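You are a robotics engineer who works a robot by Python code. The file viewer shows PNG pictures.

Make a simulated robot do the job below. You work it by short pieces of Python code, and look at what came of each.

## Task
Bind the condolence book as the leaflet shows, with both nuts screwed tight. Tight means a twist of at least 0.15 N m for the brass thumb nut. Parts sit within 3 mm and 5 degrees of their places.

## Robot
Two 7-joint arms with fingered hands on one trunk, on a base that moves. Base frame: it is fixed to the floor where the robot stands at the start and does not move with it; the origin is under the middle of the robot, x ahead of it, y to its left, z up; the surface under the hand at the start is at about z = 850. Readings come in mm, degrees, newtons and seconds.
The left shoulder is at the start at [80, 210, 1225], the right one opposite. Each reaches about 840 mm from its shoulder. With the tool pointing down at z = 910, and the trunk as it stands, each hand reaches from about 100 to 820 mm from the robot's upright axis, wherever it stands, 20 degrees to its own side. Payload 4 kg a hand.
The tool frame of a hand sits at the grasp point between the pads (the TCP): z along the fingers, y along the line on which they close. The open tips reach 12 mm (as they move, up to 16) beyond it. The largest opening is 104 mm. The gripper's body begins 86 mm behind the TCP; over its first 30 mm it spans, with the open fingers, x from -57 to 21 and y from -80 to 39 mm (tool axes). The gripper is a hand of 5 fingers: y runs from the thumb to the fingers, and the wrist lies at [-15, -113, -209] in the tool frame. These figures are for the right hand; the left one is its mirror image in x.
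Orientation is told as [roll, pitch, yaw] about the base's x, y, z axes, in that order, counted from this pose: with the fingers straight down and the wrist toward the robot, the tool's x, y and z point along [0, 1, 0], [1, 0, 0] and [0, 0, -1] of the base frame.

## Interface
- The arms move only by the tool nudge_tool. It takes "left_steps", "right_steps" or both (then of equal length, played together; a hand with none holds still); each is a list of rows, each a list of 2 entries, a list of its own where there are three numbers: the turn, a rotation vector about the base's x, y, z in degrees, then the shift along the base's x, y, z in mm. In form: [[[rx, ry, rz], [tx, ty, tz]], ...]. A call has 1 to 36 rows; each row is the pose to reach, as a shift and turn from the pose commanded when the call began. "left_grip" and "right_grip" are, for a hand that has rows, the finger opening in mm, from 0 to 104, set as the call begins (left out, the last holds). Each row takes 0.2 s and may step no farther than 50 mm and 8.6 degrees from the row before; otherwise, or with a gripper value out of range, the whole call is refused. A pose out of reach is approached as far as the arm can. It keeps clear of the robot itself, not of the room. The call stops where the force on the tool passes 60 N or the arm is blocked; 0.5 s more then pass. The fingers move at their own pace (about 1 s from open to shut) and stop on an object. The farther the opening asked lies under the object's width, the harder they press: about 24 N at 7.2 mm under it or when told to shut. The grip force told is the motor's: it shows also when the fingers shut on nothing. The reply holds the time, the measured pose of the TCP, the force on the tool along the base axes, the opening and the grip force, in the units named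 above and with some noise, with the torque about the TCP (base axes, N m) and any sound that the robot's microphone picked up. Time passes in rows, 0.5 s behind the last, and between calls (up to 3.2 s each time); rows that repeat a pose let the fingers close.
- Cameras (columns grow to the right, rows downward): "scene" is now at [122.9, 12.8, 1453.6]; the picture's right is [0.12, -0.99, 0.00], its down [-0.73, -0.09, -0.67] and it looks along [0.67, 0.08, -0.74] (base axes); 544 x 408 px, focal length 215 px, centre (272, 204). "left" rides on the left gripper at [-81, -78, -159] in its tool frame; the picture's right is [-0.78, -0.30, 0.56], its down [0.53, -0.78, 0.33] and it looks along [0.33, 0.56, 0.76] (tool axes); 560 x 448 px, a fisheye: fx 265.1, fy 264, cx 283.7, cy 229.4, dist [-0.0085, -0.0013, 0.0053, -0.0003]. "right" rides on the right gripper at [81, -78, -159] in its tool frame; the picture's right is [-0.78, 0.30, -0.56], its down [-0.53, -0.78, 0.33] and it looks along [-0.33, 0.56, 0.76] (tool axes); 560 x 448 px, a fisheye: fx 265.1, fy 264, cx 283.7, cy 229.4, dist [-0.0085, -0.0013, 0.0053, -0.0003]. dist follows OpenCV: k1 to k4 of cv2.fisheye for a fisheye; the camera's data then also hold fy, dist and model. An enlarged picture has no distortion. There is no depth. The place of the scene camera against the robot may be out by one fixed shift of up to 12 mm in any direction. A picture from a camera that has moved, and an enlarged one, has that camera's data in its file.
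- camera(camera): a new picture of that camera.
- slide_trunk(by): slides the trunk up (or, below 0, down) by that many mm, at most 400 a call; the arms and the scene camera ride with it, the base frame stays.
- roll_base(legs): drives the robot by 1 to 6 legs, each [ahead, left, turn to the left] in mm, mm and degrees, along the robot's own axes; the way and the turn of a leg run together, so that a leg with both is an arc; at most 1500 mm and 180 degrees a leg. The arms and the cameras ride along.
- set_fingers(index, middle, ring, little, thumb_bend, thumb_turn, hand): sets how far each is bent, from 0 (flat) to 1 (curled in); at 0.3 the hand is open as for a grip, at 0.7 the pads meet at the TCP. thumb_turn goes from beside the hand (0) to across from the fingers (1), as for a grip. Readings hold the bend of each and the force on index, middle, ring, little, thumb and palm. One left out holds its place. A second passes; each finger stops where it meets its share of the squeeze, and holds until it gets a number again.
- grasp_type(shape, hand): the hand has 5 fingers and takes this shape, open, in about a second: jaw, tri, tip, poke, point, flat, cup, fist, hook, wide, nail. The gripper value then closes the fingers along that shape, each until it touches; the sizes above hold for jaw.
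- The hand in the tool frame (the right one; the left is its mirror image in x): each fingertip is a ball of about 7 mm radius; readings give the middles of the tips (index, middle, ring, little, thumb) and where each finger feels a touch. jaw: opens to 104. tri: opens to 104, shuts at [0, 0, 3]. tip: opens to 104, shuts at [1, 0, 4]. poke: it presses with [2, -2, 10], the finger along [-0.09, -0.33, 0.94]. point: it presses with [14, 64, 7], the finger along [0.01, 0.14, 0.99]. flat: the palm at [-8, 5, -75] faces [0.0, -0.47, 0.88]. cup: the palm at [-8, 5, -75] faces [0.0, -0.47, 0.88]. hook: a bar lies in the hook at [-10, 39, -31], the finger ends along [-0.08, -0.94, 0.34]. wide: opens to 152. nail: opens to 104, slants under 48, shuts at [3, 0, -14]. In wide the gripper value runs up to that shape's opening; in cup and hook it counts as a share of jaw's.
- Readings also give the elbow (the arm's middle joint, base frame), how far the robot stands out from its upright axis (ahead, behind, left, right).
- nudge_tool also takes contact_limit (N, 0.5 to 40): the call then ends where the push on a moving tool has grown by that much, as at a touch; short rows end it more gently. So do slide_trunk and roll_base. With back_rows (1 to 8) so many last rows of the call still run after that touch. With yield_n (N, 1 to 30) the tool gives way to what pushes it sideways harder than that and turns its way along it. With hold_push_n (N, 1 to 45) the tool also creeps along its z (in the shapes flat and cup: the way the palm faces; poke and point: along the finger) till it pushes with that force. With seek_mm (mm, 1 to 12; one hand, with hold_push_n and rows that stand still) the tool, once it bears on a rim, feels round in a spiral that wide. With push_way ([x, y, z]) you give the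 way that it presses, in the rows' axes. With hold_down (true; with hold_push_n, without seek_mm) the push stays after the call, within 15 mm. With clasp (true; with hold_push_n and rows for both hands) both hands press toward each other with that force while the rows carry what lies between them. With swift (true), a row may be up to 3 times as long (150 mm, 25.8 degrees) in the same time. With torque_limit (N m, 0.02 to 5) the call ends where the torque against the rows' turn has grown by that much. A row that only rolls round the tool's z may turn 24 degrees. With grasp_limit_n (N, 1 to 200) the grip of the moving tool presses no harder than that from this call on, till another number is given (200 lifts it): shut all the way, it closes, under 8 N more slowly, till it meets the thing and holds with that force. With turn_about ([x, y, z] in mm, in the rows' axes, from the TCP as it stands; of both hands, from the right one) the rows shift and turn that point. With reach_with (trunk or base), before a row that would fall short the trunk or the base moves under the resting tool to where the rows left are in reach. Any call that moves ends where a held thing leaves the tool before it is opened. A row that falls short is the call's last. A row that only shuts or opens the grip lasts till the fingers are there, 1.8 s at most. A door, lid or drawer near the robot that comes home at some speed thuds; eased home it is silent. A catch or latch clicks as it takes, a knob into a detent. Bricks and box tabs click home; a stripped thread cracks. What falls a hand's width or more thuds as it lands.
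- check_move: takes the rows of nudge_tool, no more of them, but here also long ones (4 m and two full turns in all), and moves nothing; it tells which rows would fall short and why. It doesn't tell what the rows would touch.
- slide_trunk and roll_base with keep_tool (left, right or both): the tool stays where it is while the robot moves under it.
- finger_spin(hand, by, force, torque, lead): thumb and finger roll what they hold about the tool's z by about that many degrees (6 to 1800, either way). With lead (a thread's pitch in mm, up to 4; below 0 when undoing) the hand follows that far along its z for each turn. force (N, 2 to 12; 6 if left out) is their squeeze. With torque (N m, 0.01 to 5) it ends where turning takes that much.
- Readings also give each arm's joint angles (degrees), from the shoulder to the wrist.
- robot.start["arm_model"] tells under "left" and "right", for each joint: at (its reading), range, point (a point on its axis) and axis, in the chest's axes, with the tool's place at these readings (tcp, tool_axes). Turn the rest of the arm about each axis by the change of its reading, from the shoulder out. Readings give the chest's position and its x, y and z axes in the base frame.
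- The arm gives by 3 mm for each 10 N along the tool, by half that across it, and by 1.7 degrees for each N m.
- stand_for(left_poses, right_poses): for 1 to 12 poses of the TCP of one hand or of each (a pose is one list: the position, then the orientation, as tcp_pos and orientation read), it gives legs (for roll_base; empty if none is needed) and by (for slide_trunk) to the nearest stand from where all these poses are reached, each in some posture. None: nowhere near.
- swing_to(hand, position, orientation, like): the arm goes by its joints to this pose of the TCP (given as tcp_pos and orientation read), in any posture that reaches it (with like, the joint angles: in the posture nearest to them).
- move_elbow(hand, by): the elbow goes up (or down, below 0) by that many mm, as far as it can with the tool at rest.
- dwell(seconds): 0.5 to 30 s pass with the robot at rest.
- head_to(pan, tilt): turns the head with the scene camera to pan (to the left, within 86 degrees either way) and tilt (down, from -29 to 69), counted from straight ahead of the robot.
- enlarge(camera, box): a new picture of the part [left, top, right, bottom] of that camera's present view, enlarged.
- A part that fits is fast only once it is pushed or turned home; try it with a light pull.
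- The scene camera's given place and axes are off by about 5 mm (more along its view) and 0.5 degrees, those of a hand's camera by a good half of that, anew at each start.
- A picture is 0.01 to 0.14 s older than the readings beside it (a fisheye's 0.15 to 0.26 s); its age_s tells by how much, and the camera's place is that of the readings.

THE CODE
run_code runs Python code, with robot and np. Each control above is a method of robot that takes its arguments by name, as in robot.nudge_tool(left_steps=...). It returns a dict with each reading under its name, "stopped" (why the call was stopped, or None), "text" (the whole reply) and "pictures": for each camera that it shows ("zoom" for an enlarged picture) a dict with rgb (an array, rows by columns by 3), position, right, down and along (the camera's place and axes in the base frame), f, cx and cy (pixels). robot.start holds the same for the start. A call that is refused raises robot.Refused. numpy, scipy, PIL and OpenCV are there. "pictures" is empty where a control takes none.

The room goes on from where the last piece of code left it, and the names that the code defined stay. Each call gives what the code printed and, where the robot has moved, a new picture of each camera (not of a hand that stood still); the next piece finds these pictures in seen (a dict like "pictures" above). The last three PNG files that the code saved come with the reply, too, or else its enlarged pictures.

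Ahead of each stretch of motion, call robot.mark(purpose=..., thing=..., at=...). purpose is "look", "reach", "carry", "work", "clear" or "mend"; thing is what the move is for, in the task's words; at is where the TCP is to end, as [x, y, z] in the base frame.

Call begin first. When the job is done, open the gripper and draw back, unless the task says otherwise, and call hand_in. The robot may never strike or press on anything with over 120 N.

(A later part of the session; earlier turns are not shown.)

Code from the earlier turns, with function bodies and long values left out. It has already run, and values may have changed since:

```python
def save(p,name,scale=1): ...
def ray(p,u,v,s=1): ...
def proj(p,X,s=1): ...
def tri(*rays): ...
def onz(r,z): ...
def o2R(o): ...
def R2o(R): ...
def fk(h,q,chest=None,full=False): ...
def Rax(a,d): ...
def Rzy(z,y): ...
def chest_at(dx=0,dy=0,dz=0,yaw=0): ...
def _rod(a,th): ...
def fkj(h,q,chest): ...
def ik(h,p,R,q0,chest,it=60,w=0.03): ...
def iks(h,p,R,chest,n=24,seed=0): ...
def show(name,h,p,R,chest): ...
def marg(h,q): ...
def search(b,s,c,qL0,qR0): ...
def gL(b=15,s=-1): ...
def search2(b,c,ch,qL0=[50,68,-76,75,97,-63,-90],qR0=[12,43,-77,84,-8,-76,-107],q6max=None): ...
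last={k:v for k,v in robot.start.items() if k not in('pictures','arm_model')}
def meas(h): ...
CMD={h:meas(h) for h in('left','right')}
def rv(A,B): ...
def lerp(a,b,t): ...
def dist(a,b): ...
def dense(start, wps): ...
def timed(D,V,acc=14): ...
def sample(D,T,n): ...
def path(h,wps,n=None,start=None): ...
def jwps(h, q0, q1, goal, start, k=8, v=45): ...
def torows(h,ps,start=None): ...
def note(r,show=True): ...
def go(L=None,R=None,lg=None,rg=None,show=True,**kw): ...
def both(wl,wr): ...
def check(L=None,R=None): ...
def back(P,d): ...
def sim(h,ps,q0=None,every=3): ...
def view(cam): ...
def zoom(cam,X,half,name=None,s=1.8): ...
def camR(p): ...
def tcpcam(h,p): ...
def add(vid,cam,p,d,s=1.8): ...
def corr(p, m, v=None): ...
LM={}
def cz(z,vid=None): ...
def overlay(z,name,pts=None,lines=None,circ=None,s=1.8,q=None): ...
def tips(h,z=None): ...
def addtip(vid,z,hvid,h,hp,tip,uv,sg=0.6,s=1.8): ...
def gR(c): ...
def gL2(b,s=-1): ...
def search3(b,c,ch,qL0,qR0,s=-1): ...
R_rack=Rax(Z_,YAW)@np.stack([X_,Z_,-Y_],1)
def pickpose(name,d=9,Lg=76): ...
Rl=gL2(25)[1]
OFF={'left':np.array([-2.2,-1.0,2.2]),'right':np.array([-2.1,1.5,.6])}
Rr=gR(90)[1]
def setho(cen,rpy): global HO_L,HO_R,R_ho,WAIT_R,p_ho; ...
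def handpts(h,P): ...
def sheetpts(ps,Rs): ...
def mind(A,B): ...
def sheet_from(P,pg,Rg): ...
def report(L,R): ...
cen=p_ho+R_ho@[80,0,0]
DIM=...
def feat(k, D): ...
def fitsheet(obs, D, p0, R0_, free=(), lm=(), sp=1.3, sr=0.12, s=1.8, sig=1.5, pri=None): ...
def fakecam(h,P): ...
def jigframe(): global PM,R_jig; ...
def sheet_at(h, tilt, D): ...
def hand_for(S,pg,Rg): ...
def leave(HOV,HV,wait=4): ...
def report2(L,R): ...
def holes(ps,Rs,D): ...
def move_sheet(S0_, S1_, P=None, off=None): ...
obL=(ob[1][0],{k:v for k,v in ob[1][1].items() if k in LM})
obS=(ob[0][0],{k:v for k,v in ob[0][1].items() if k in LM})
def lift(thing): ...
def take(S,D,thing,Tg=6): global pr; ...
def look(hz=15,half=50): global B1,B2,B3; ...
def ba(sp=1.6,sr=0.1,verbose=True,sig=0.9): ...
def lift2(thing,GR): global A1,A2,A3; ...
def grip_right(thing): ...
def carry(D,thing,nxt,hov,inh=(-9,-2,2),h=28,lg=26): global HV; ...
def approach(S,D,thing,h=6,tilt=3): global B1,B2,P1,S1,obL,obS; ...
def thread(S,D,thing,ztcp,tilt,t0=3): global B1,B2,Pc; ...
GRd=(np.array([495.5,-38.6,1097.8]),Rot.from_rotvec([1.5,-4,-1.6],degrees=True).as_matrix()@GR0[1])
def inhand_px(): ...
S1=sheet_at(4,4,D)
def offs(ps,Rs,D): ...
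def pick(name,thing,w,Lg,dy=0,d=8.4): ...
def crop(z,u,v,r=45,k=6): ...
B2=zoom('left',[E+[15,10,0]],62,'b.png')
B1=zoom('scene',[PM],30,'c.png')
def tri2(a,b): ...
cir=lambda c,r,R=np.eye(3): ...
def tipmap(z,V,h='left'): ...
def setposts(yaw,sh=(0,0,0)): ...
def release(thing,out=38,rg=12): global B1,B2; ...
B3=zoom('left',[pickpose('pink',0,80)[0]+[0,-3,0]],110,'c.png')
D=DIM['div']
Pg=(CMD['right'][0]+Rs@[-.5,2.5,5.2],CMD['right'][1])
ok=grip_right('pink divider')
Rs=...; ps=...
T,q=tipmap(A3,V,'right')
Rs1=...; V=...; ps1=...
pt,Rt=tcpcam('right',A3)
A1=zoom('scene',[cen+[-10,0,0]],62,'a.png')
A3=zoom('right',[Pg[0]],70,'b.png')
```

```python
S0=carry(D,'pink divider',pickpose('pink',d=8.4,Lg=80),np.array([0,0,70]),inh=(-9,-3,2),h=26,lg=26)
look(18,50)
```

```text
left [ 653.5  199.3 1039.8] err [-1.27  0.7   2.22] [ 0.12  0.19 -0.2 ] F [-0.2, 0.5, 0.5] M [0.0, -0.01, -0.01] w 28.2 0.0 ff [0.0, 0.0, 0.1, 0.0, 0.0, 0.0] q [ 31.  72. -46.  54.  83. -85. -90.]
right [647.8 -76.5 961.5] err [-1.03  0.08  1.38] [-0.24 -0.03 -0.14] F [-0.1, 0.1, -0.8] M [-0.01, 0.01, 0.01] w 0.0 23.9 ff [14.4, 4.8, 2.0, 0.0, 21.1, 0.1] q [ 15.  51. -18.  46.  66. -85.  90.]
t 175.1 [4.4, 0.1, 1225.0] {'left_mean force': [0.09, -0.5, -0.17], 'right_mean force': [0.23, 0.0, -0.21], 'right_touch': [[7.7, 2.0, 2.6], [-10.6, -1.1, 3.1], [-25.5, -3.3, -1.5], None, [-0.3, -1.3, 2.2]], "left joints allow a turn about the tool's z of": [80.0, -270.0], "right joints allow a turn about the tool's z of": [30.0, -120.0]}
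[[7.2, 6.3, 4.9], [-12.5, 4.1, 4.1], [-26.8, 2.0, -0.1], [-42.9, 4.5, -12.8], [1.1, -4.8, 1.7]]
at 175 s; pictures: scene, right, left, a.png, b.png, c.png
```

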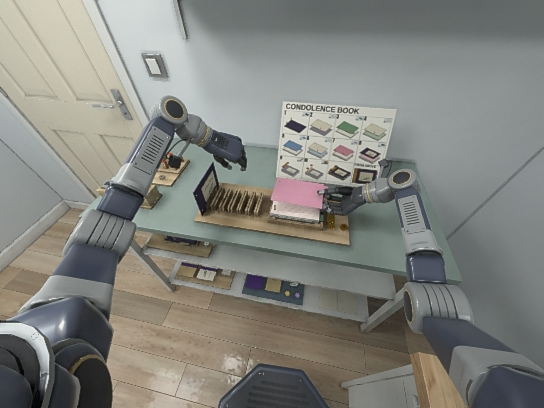

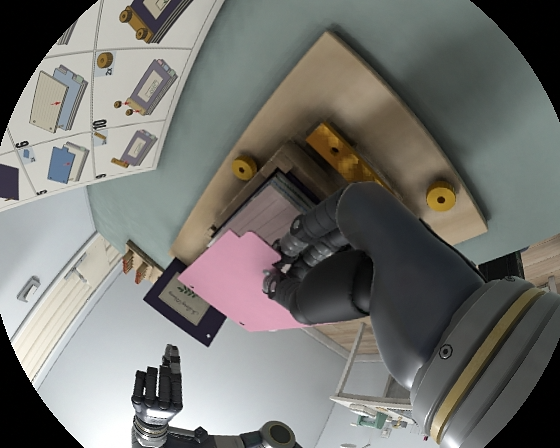

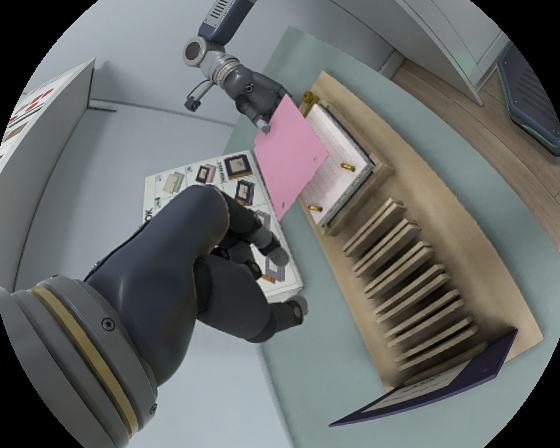

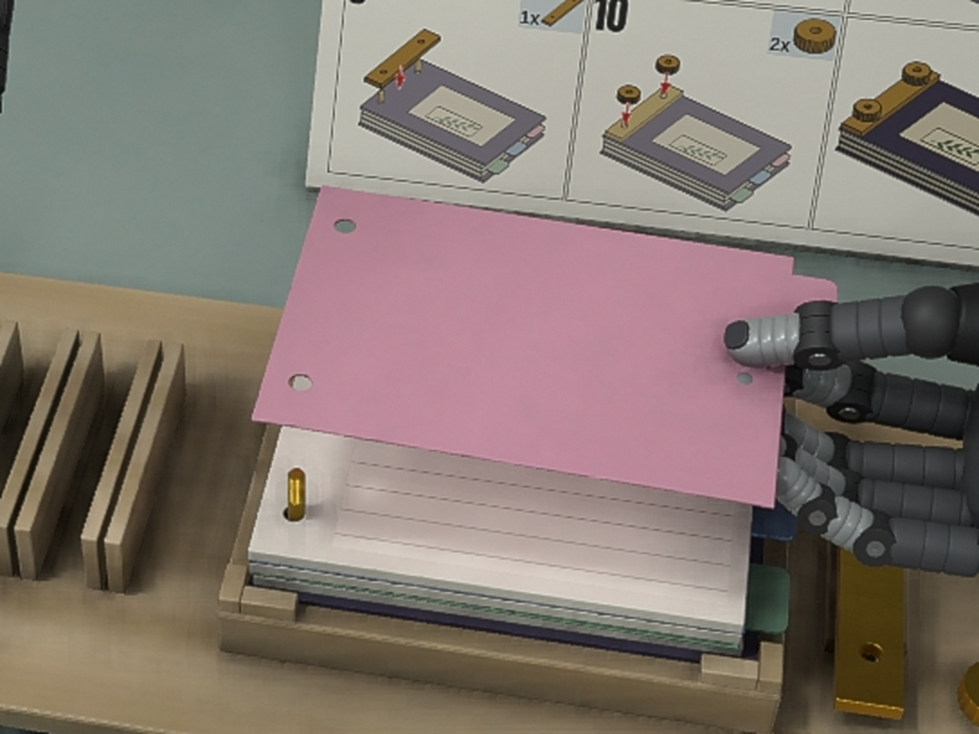

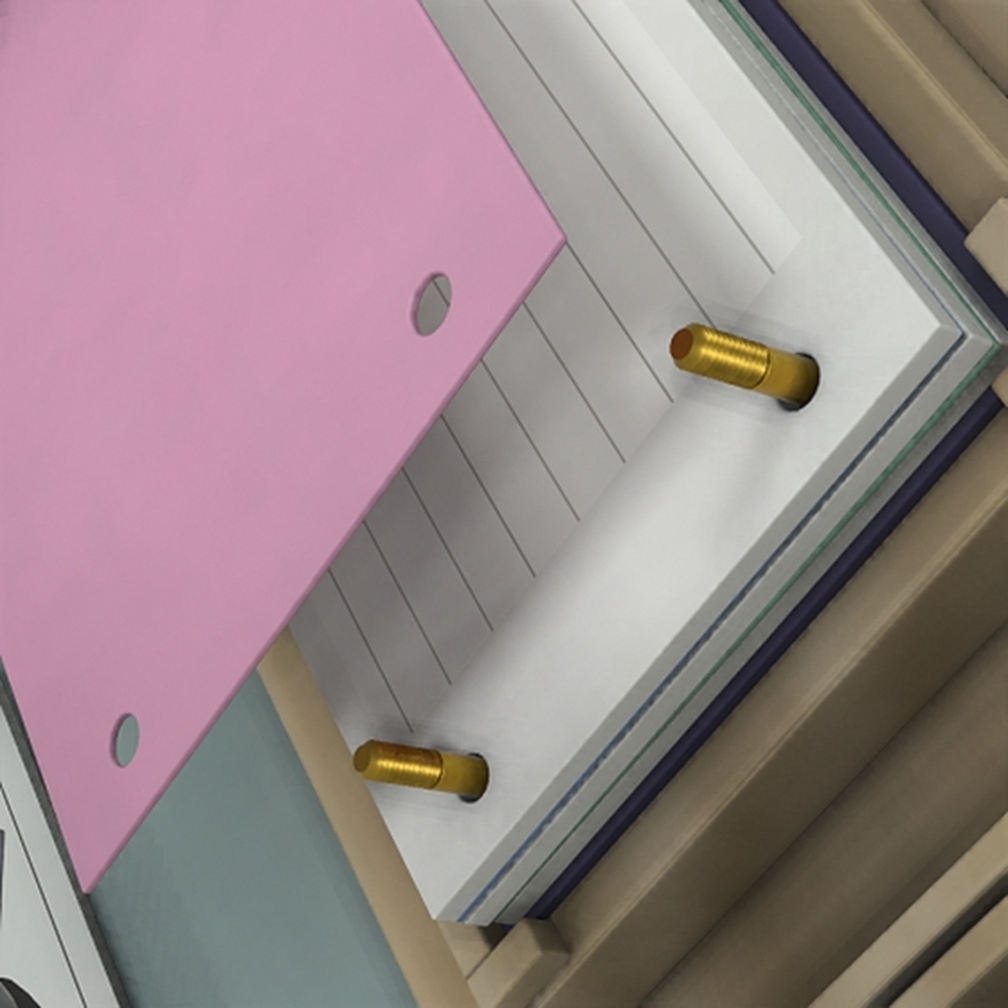

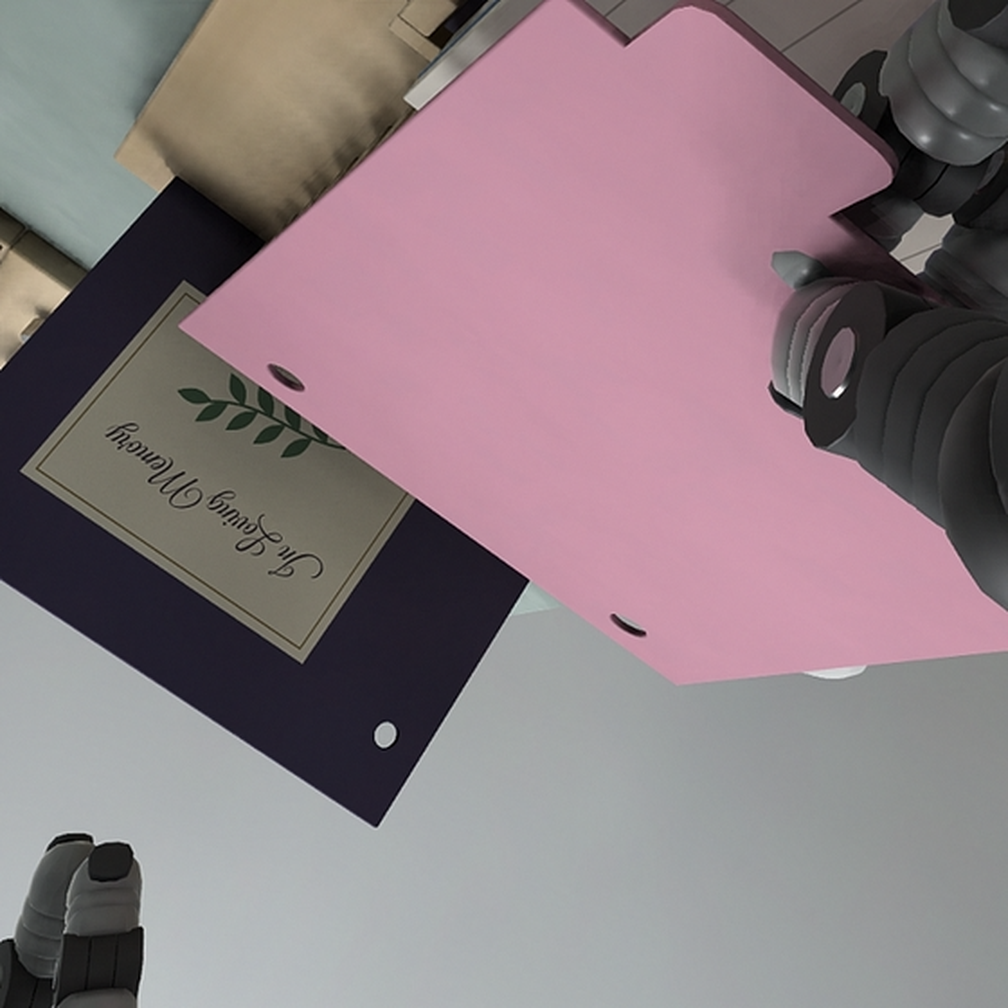

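```python
def feet(z):
    for a,b in(('gN','PN'),('gF','PF')): LM[a]=np.r_[LM[b][:2],z]
feet(906.5)
ob=[(B1,{'stu':(321,186),'ftu':(793,257),'fbu':(773,507),'sbu':(252,419),'htu':(345,226),'hbu':(300,382),'PN':(296,471),'gN':(296,514)}),
    (B2,{'hbu':(431,304),'htu':(123,740),'sbu':(561,237),'stu':(83,892),'PN':(681,346),'PF':(362,760),'gF':(474,776),'gN':(798,380)}),
    (B3,{'stu':(178,325),'htu':(286,378),'hbu':(628,626),'sbu':(677,685)})]
ps,Rs,d,V=fitsheet(ob,D,*S0);holes(ps,Rs,D)
S=(ps,Rs);P1=move_sheet(S,sheet_at(5,8,D));print(P1, 'in-hand',Rs.T@(CMD['right'][0]+OFF['right']-ps),Rs.T@rv(CMD['right'][1]@Rr.T,Rs))
```

```text
rms 0.78 [] {}
   left [ 0.34 -2.18 -1.97  0.03  0.04 -0.05]
   right [-1.27  2.61  0.52  0.05 -0.06  0.05]
   scene [-0.06 -0.27  0.44 -0.01  0.01 -0.  ]
PN hole - post (L,T,up) [ 0.62  4.73 36.48]
PF hole - post (L,T,up) [ 1.75  4.7  36.88]
sheet turn about L,T,N [ 0.35  1.61 -0.85]
(array([646.4 , -73.71, 952.01]), array([[ 0.99,  0.14,  0.09],
       [-0.06, -0.18,  0.98],
       [ 0.15, -0.97, -0.16]])) in-hand [152.89   5.38   0.72] [ 8.72 -1.54 -0.79]
at 175 s; pictures: none, as the robot has not moved
```

```python
approach(S,D,'pink divider',h=5,tilt=8);print(last['right_fingertips'])
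```

```text
[646.4  -73.71 952.01]
None [-0.4, -0.3, -0.6] [14.5, 4.8, 2.1, 0.0, 21.1, 0.1] [-1.    0.01  1.99]
[[7.2, 6.3, 4.9], [-11.0, 4.0, 3.0], [-26.8, 2.0, -0.1], [-42.9, 4.5, -12.8], [1.1, -4.8, 1.7]]
at 177 s; pictures: scene, right, a.png, b.png
```

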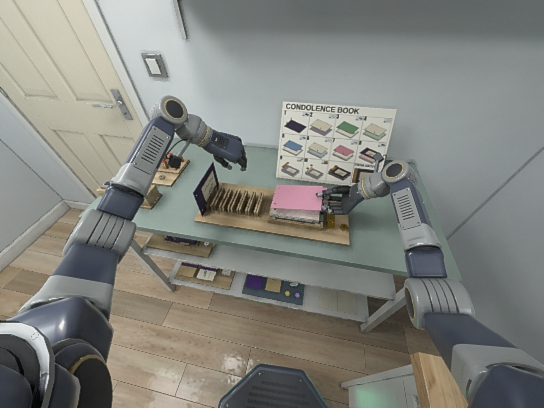

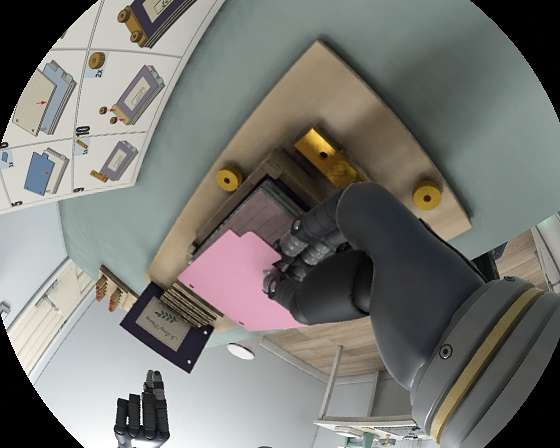

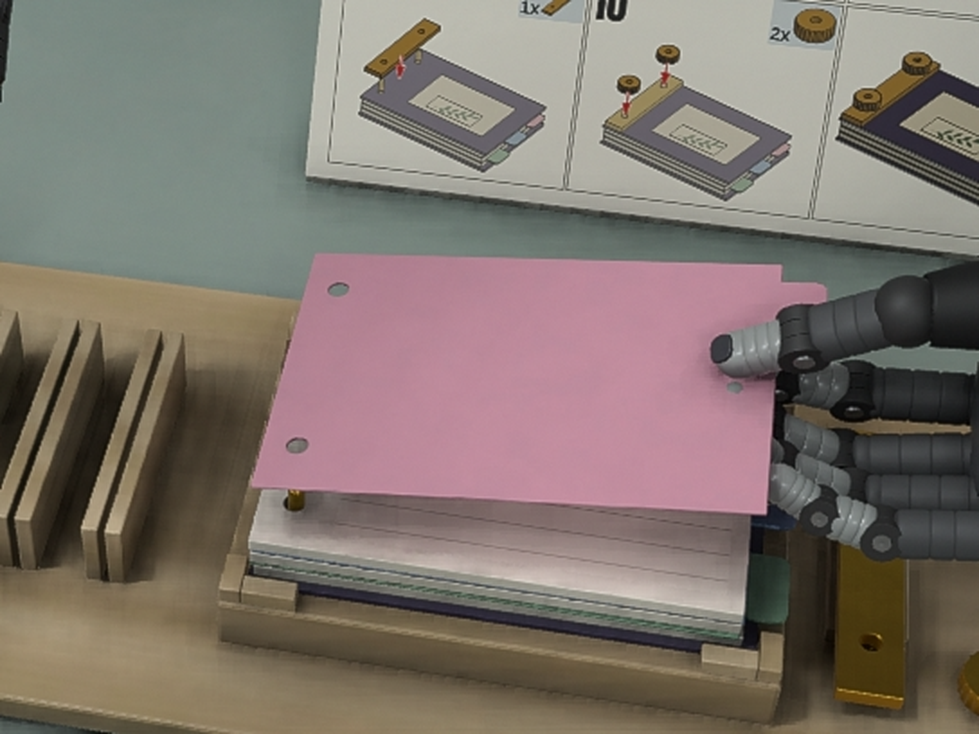

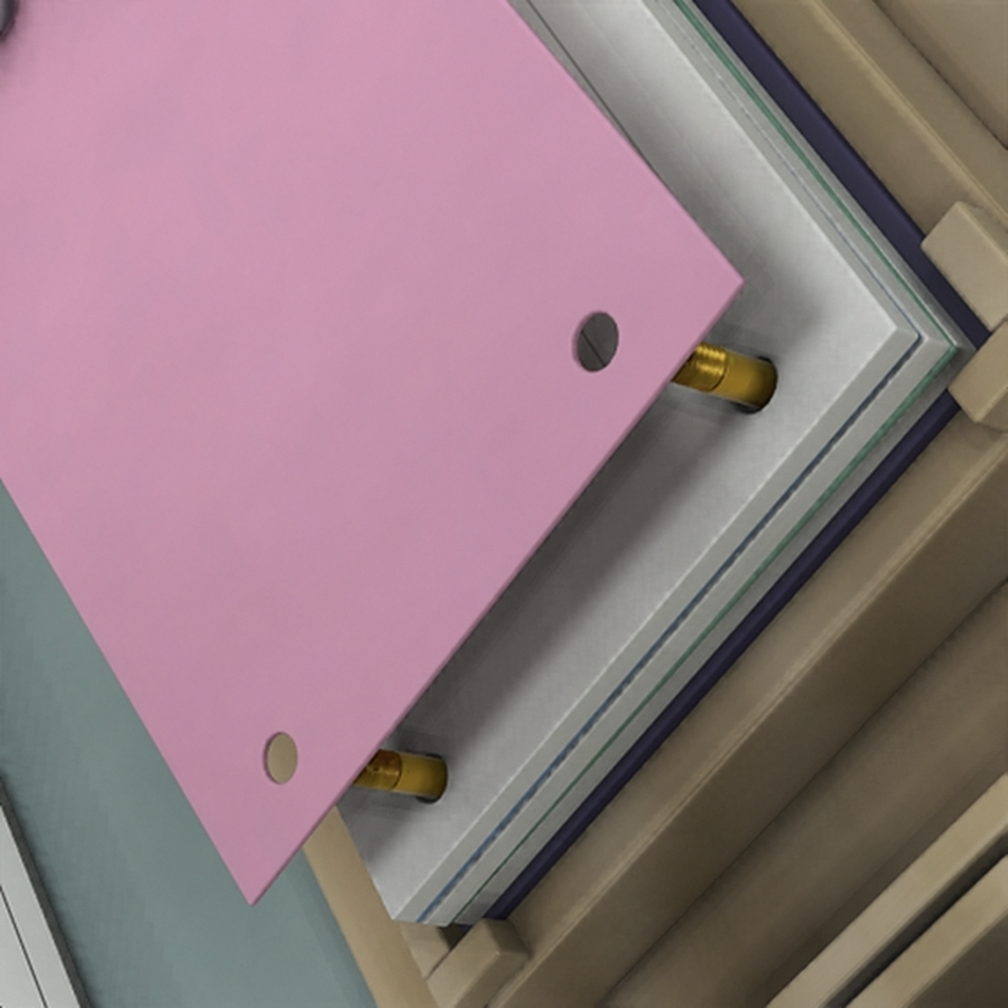

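```python
ob2=[(B1,{'stu':(315,253),'ftu':(780,265),'fbu':(766,514),'sbu':(251,486),'htu':(338,289),'hbu':(297,445),'gN':(296,504)}),obS,
    (B2,{'hbu':(595,341),'htu':(280,758),'sbu':(738,280),'stu':(249,905),'gF':(433,778),'gN':(756,381)}),obL]
print(B2['position'],obL[0]['position'],B1['position'],obS[0]['position'])
ps,Rs,d,V=fitsheet(ob2,D,*S1);holes(ps,Rs,D)
```

```text
[ 519.1  288.7 1151. ] [ 518.9  288.7 1151.1] [ 124.2   11.3 1453.7] [ 124.1   11.2 1453.7]
rms 0.82 [] {}
   left [ 0.25 -1.82 -1.86  0.01  0.02 -0.08]
   scene [-0.19 -0.34  0.27 -0.01  0.01 -0.  ]
PN hole - post (L,T,up) [0.5  1.3  5.73]
PF hole - post (L,T,up) [0.42 1.29 5.76]
sheet turn about L,T,N [ 0.06 -7.33  0.06]
at 177 s; pictures: none, as the robot has not moved
```

```python
thread((ps,Rs),D,'pink divider',948,14.2,t0=8)
```

```text
h -15.1 [645.03 -72.92 950.69] [645.09 -72.16 949.39] [645.25 -69.82 947.65]
None [0.8, -1.1, 0.7] [0.0, -0.02, -0.04] [14.1, 5.0, 2.3, 0.1, 21.3, 0.0]
at 179 s; pictures: scene, right, a.png, b.png
```

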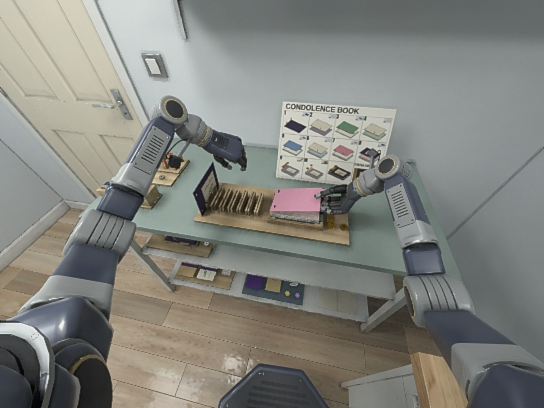

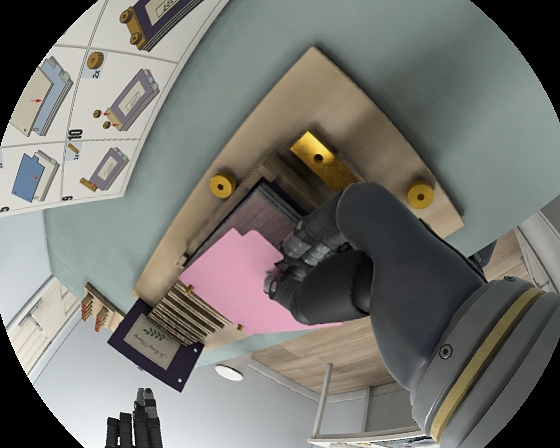

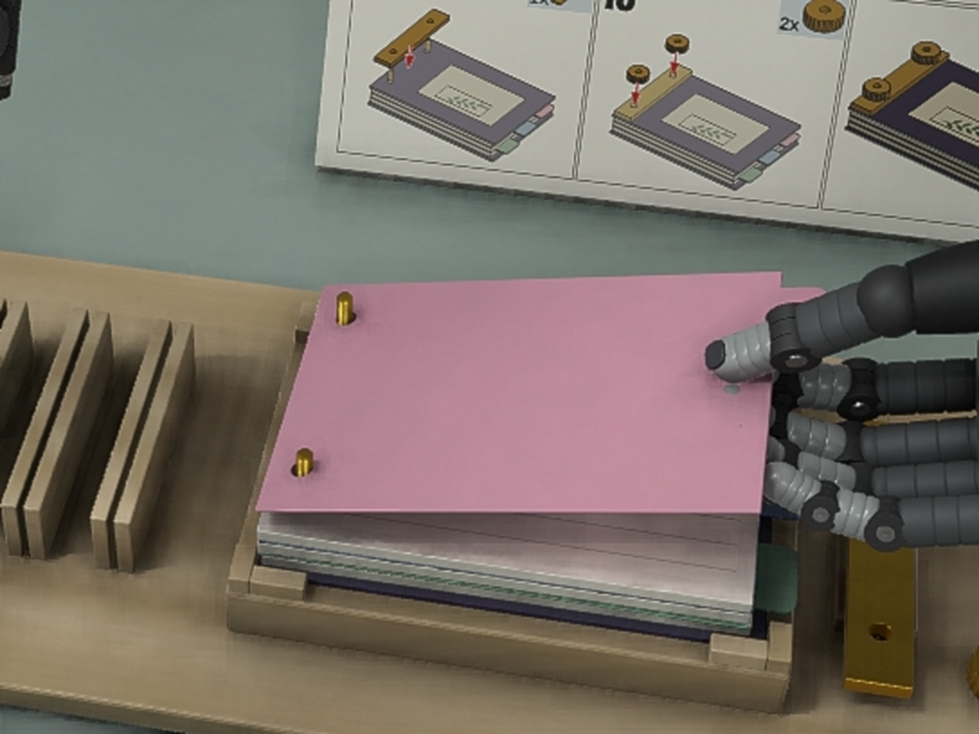

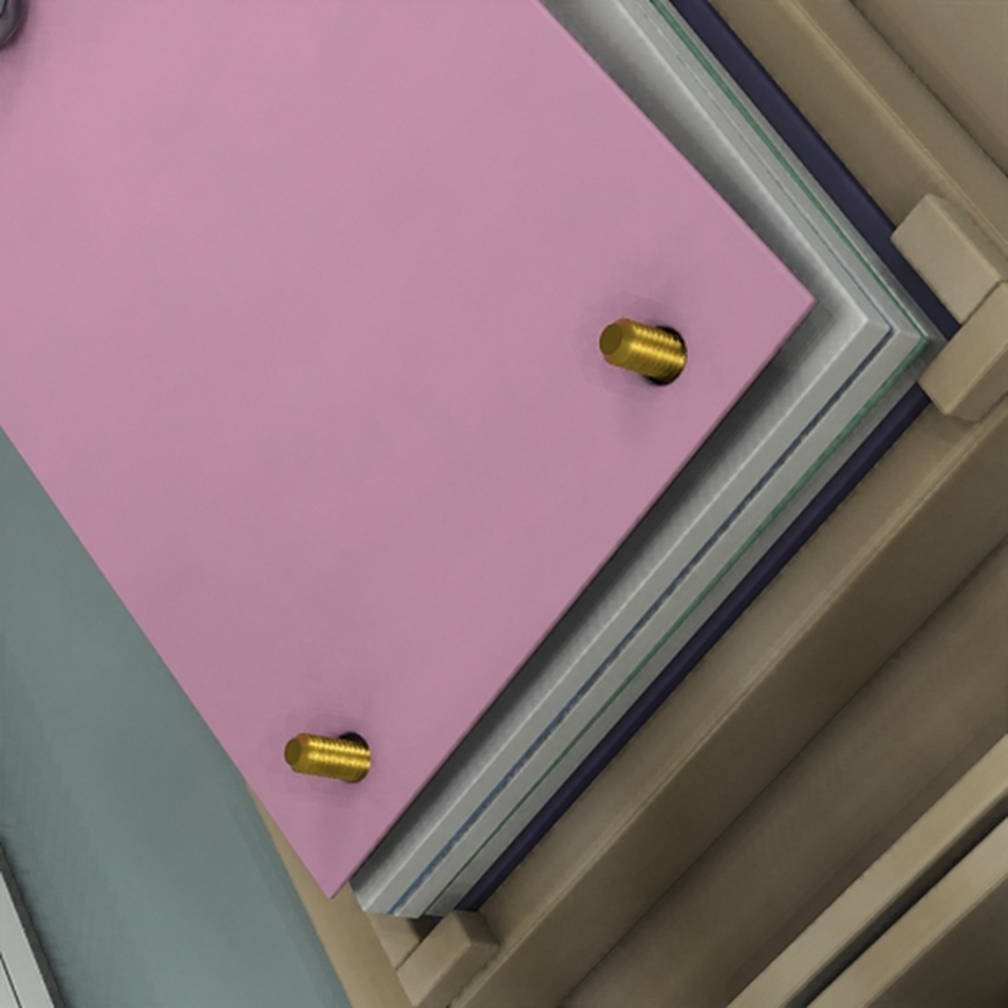

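```python
release('pink divider',42)
B3=zoom('left',[LM['cover top near'],LM['cover top far'],LM['cover bot near']],115,'c.png')
```

```text
None [0.3, 0.5, -0.6] [0.1, 0.1, 0.0, 0.0, 0.0, 0.1] []
at 181 s; pictures: scene, right, a.png, b.png, c.png
```

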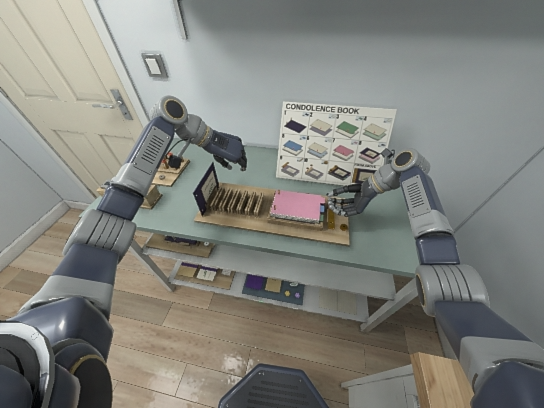

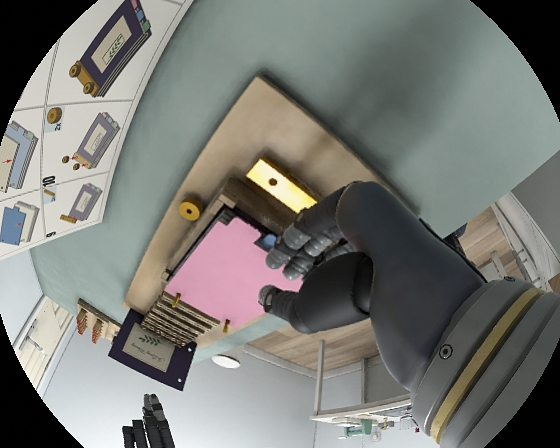

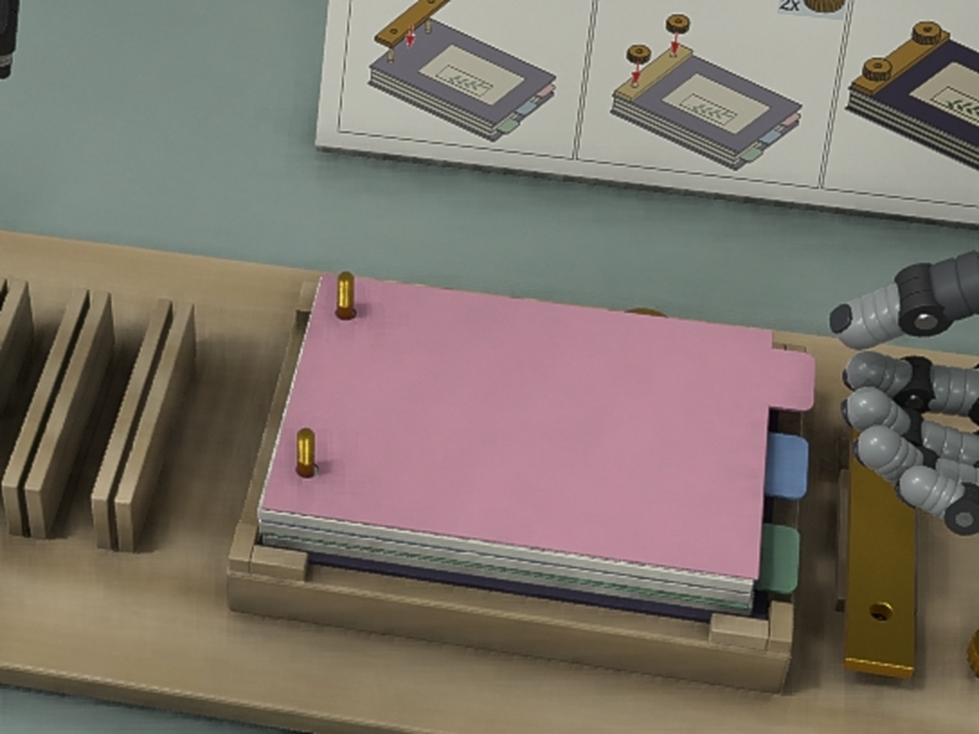

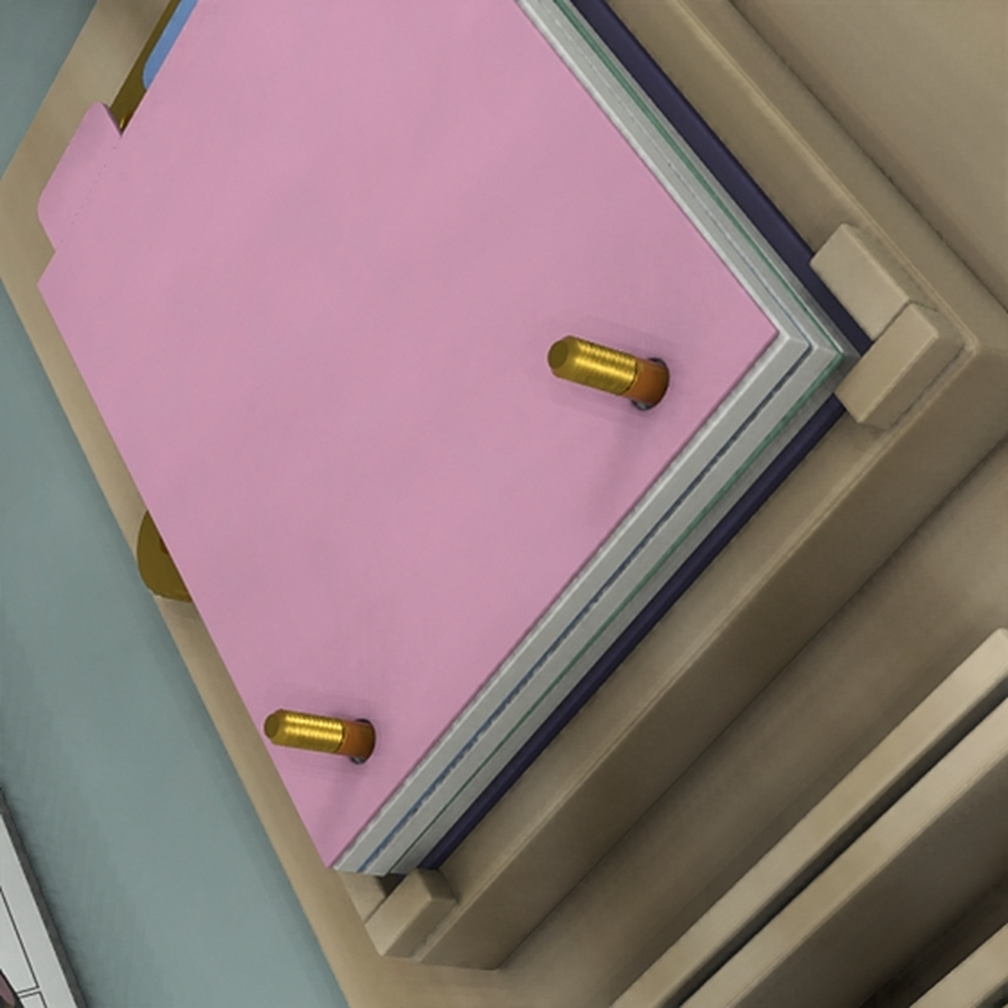

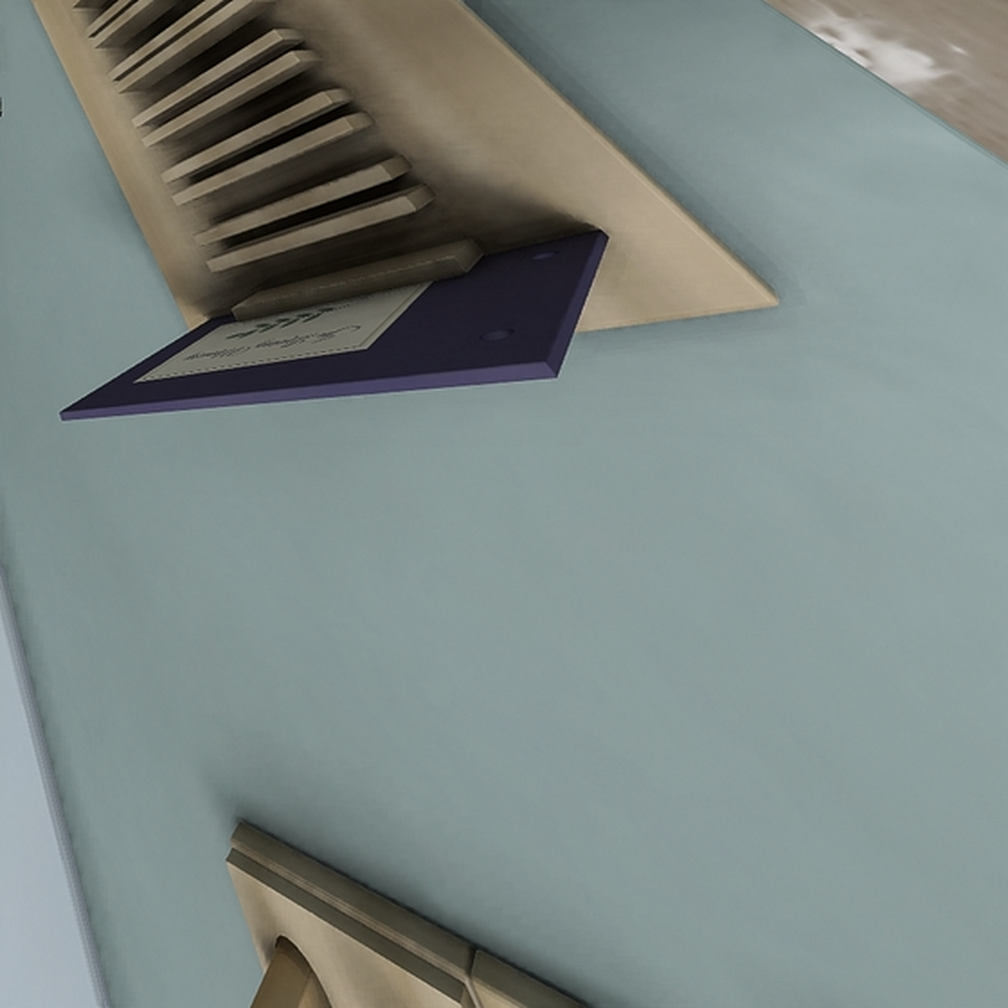

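```python
C3=B3
C1=zoom('scene',[LM['cover top near'],LM['cover top far'],LM['cover bot near']],45,'a.png')
C2=zoom('right',[LM['cover top near'],LM['cover top far'],LM['cover bot near'],LM['PN']],65,'b.png')
print(proj(cz(C3),[LM['cover top near'],LM['cover top far'],LM['cover bot near'],LM['board corner']],1.8))
```

```text
[[542.49 356.24]
 [ 61.28 407.87]
 [597.36 227.61]
 [767.42 286.28]]
at 181 s; pictures: a.png, b.png
```

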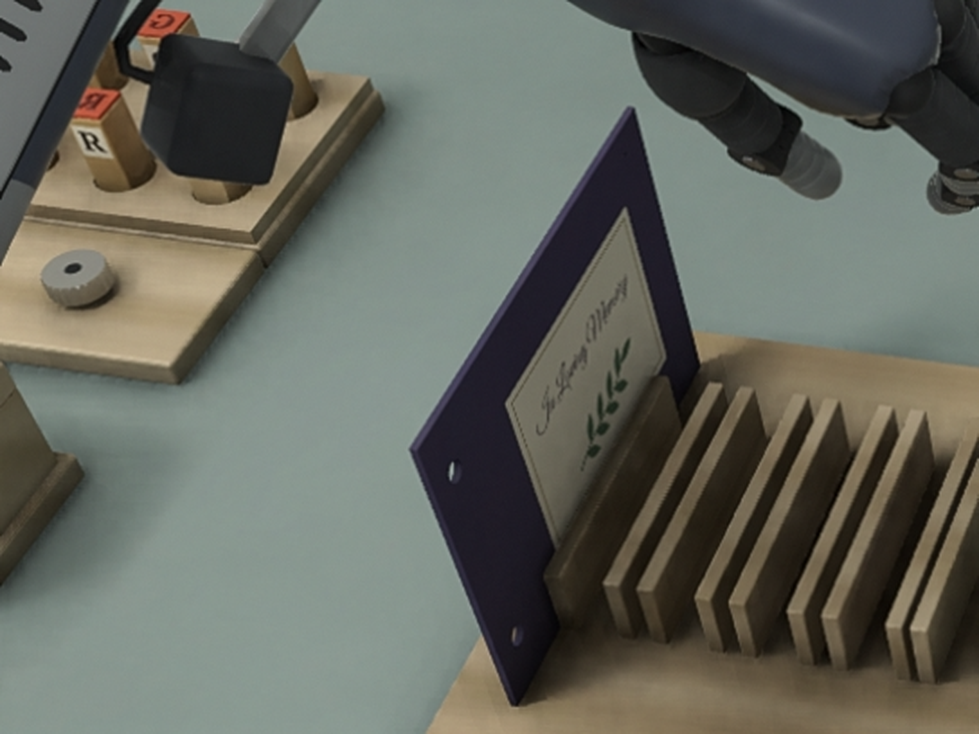

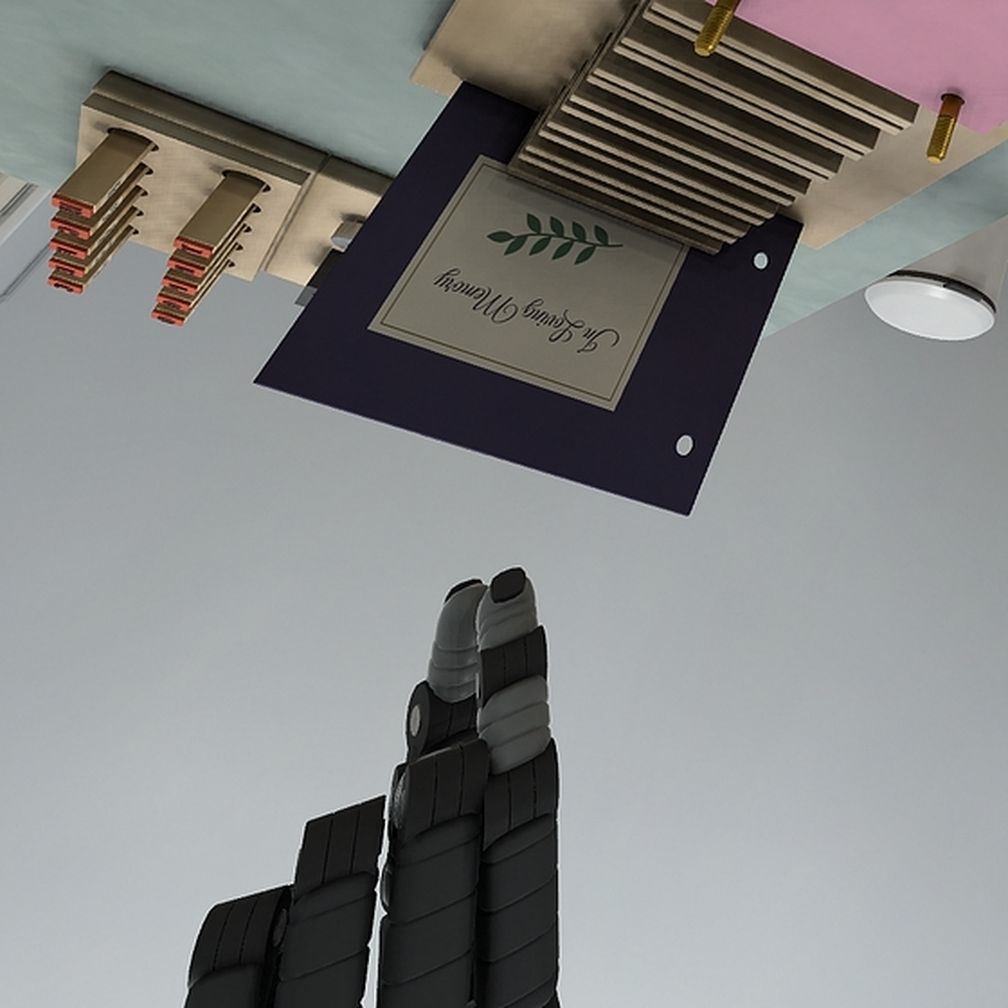

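```python
oc=[(C1,{'stu':(420,450),'std':(411,449),'ftu':(635,107),'ftd':(628,106),'sbu':(518,706),'sbd':(510,704),'htu':(455,471),'hbu':(517,636)}),
    (C3,{'stu':(548,362),'std':(557,377),'ftu':(61,413),'ftd':(63,420),'sbu':(598,230),'sbd':(609,236),'htu':(497,336),'hbu':(543,256)}),
    (C2,{'stu':(689,515),'ftu':(254,381),'fbu':(464,81),'htu':(684,445),'hbu':(761,260),'PN':(935,159),'PF':(702,51)})]
pc0=LM['cover top near']-[0,0,60]
ps,Rs,dc,V=fitsheet(oc,DIM['cover'],pc0,R_rack,free=('Ls','W','t','hL'))
print(ps+Rs@feat('stm',dc),ps+Rs@feat('ftm',dc),ps+Rs@feat('sbm',dc),R_rack.T@rv(Rs,R_rack));print(R_rack)
print(pickpose('cover',8.4,83)[0],ps+Rs@[83,dc['W']/2-8.4,0])
```

```text
rms 0.93 [('scene', 'stu', [-2.8, 0.1])] {'Ls': np.float64(168.33), 'W': np.float64(117.86), 't': np.float64(2.4), 'hL': np.float64(12.96)}
   left [ 0.22 -1.17 -0.53  0.05  0.09 -0.02]
   right [-0.59  1.36  1.26  0.1  -0.03  0.02]
   scene [-0.26  0.69  0.33 -0.03 -0.03  0.05]
[581.73 329.35 983.37] [749.62 317.2  983.25] [581.62 329.05 865.51] [-0.15  0.16 -0.04]
[[ 1.    0.   -0.07]
 [-0.07  0.   -1.  ]
 [ 0.    1.    0.  ]]
[664.02 321.89 975.92] [664.51 323.34 974.91]
at 181 s; pictures: none, as the robot has not moved
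```

```python
DIM['cover']=dict(Ls=168.2,W=117.9,t=2.6,hL=12.9,hs=75);D=DIM['cover']
G=(ps+Rs@[84,D['W']/2-8.4,0]+[0,-.4,.3],R_rack@Rl);Gc=(G[0]-OFF['left'],G[1])
robot.mark(purpose='reach',thing='front cover',at=[float(x) for x in G[0]])
Lp=path('left',[(Gc[0]+[0,-3,52],Gc[1],40,25),(Gc[0]+[0,0,26],Gc[1],18,6),(*Gc,7)])
print([p[0].round().tolist() for p in Lp])
r=go(Lp,lg=26,show=False)
print('down F',r['stopped'],r['left_contact_force'],r['left_finger forces'],r.get('left_touch'),r['left_width'],meas('left')[0]-Gc[0])
ok=False
if not r['stopped'] and np.linalg.norm(r['left_contact_force'])<3 and max(r['left_finger forces'])<1:
    r=go([CMD['left']],lg=0,show=False);print('shut',r['left_width'],r['left_finger forces'],r['left_fingertips'],r['left_contact_force']);ok=r['left_finger forces'][0]>2
if ok:
    Rsd=GRd[1]@Rr.T;GRc=(GRd[0]+Rsd@[3,-1,2.5],GRd[1])
    r=lift2('front cover',GRc)
```

```text
[[656.0, 209.0, 1037.0], [658.0, 231.0, 1034.0], [661.0, 265.0, 1031.0], [665.0, 301.0, 1027.0], [667.0, 322.0, 1015.0], [667.0, 324.0, 999.0], [667.0, 324.0, 991.0], [667.0, 324.0, 984.0], [667.0, 324.0, 978.0], [667.0, 324.0, 973.0]]
down F None [-0.9, 0.2, -0.7] [0.0, 0.1, 0.0, 0.1, 0.0, 0.0] None 28.2 [-0.9   1.33  0.77]
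shut 0.0 [22.5, 0.0, 0.0, 0.0, 22.0, 0.0] [[-1.5, 4.7, 4.0], [8.9, -3.5, -53.1], [25.7, -7.1, -60.9], [36.7, -8.0, -66.8], [0.0, -5.4, 2.2]] [0.4, -0.8, 0.5]
left [ 462.8   35.2 1128.6] err [-0.35  1.46  3.06] [ 0.02 -0.12 -0.13] F [0.7, 1.0, -0.9] M [-0.02, 0.02, -0.01] w 0.0 23.8 ff [23.0, 0.1, 0.1, 0.1, 23.2, 0.0] q [  21.   59.  -34.   65.  121. -105.  -84.]
right [ 493.7  -43.4 1099.6] err [-1.65 -0.82  1.16] [ 0.05  0.21 -0.28] F [-0.3, 0.3, -0.7] M [-0.01, 0.04, -0.02] w 36.5 0.1 ff [0.0, 0.0, 0.0, 0.0, 0.1, 0.1] q [  16.   48.  -16.   70.   86. -104.   47.]
t 189.9 [5.5, 0.2, 1224.1] {'left_touch': [[-0.9, 2.0, 4.0], None, None, None, [-1.3, -1.2, 2.9]], "left joints allow a turn about the tool's z of": [80.0, -270.0], "right joints allow a turn about the tool's z of": [70.0, -100.0]}
15 5
at 190 s; pictures: scene, right, left, a.png, b.png
```

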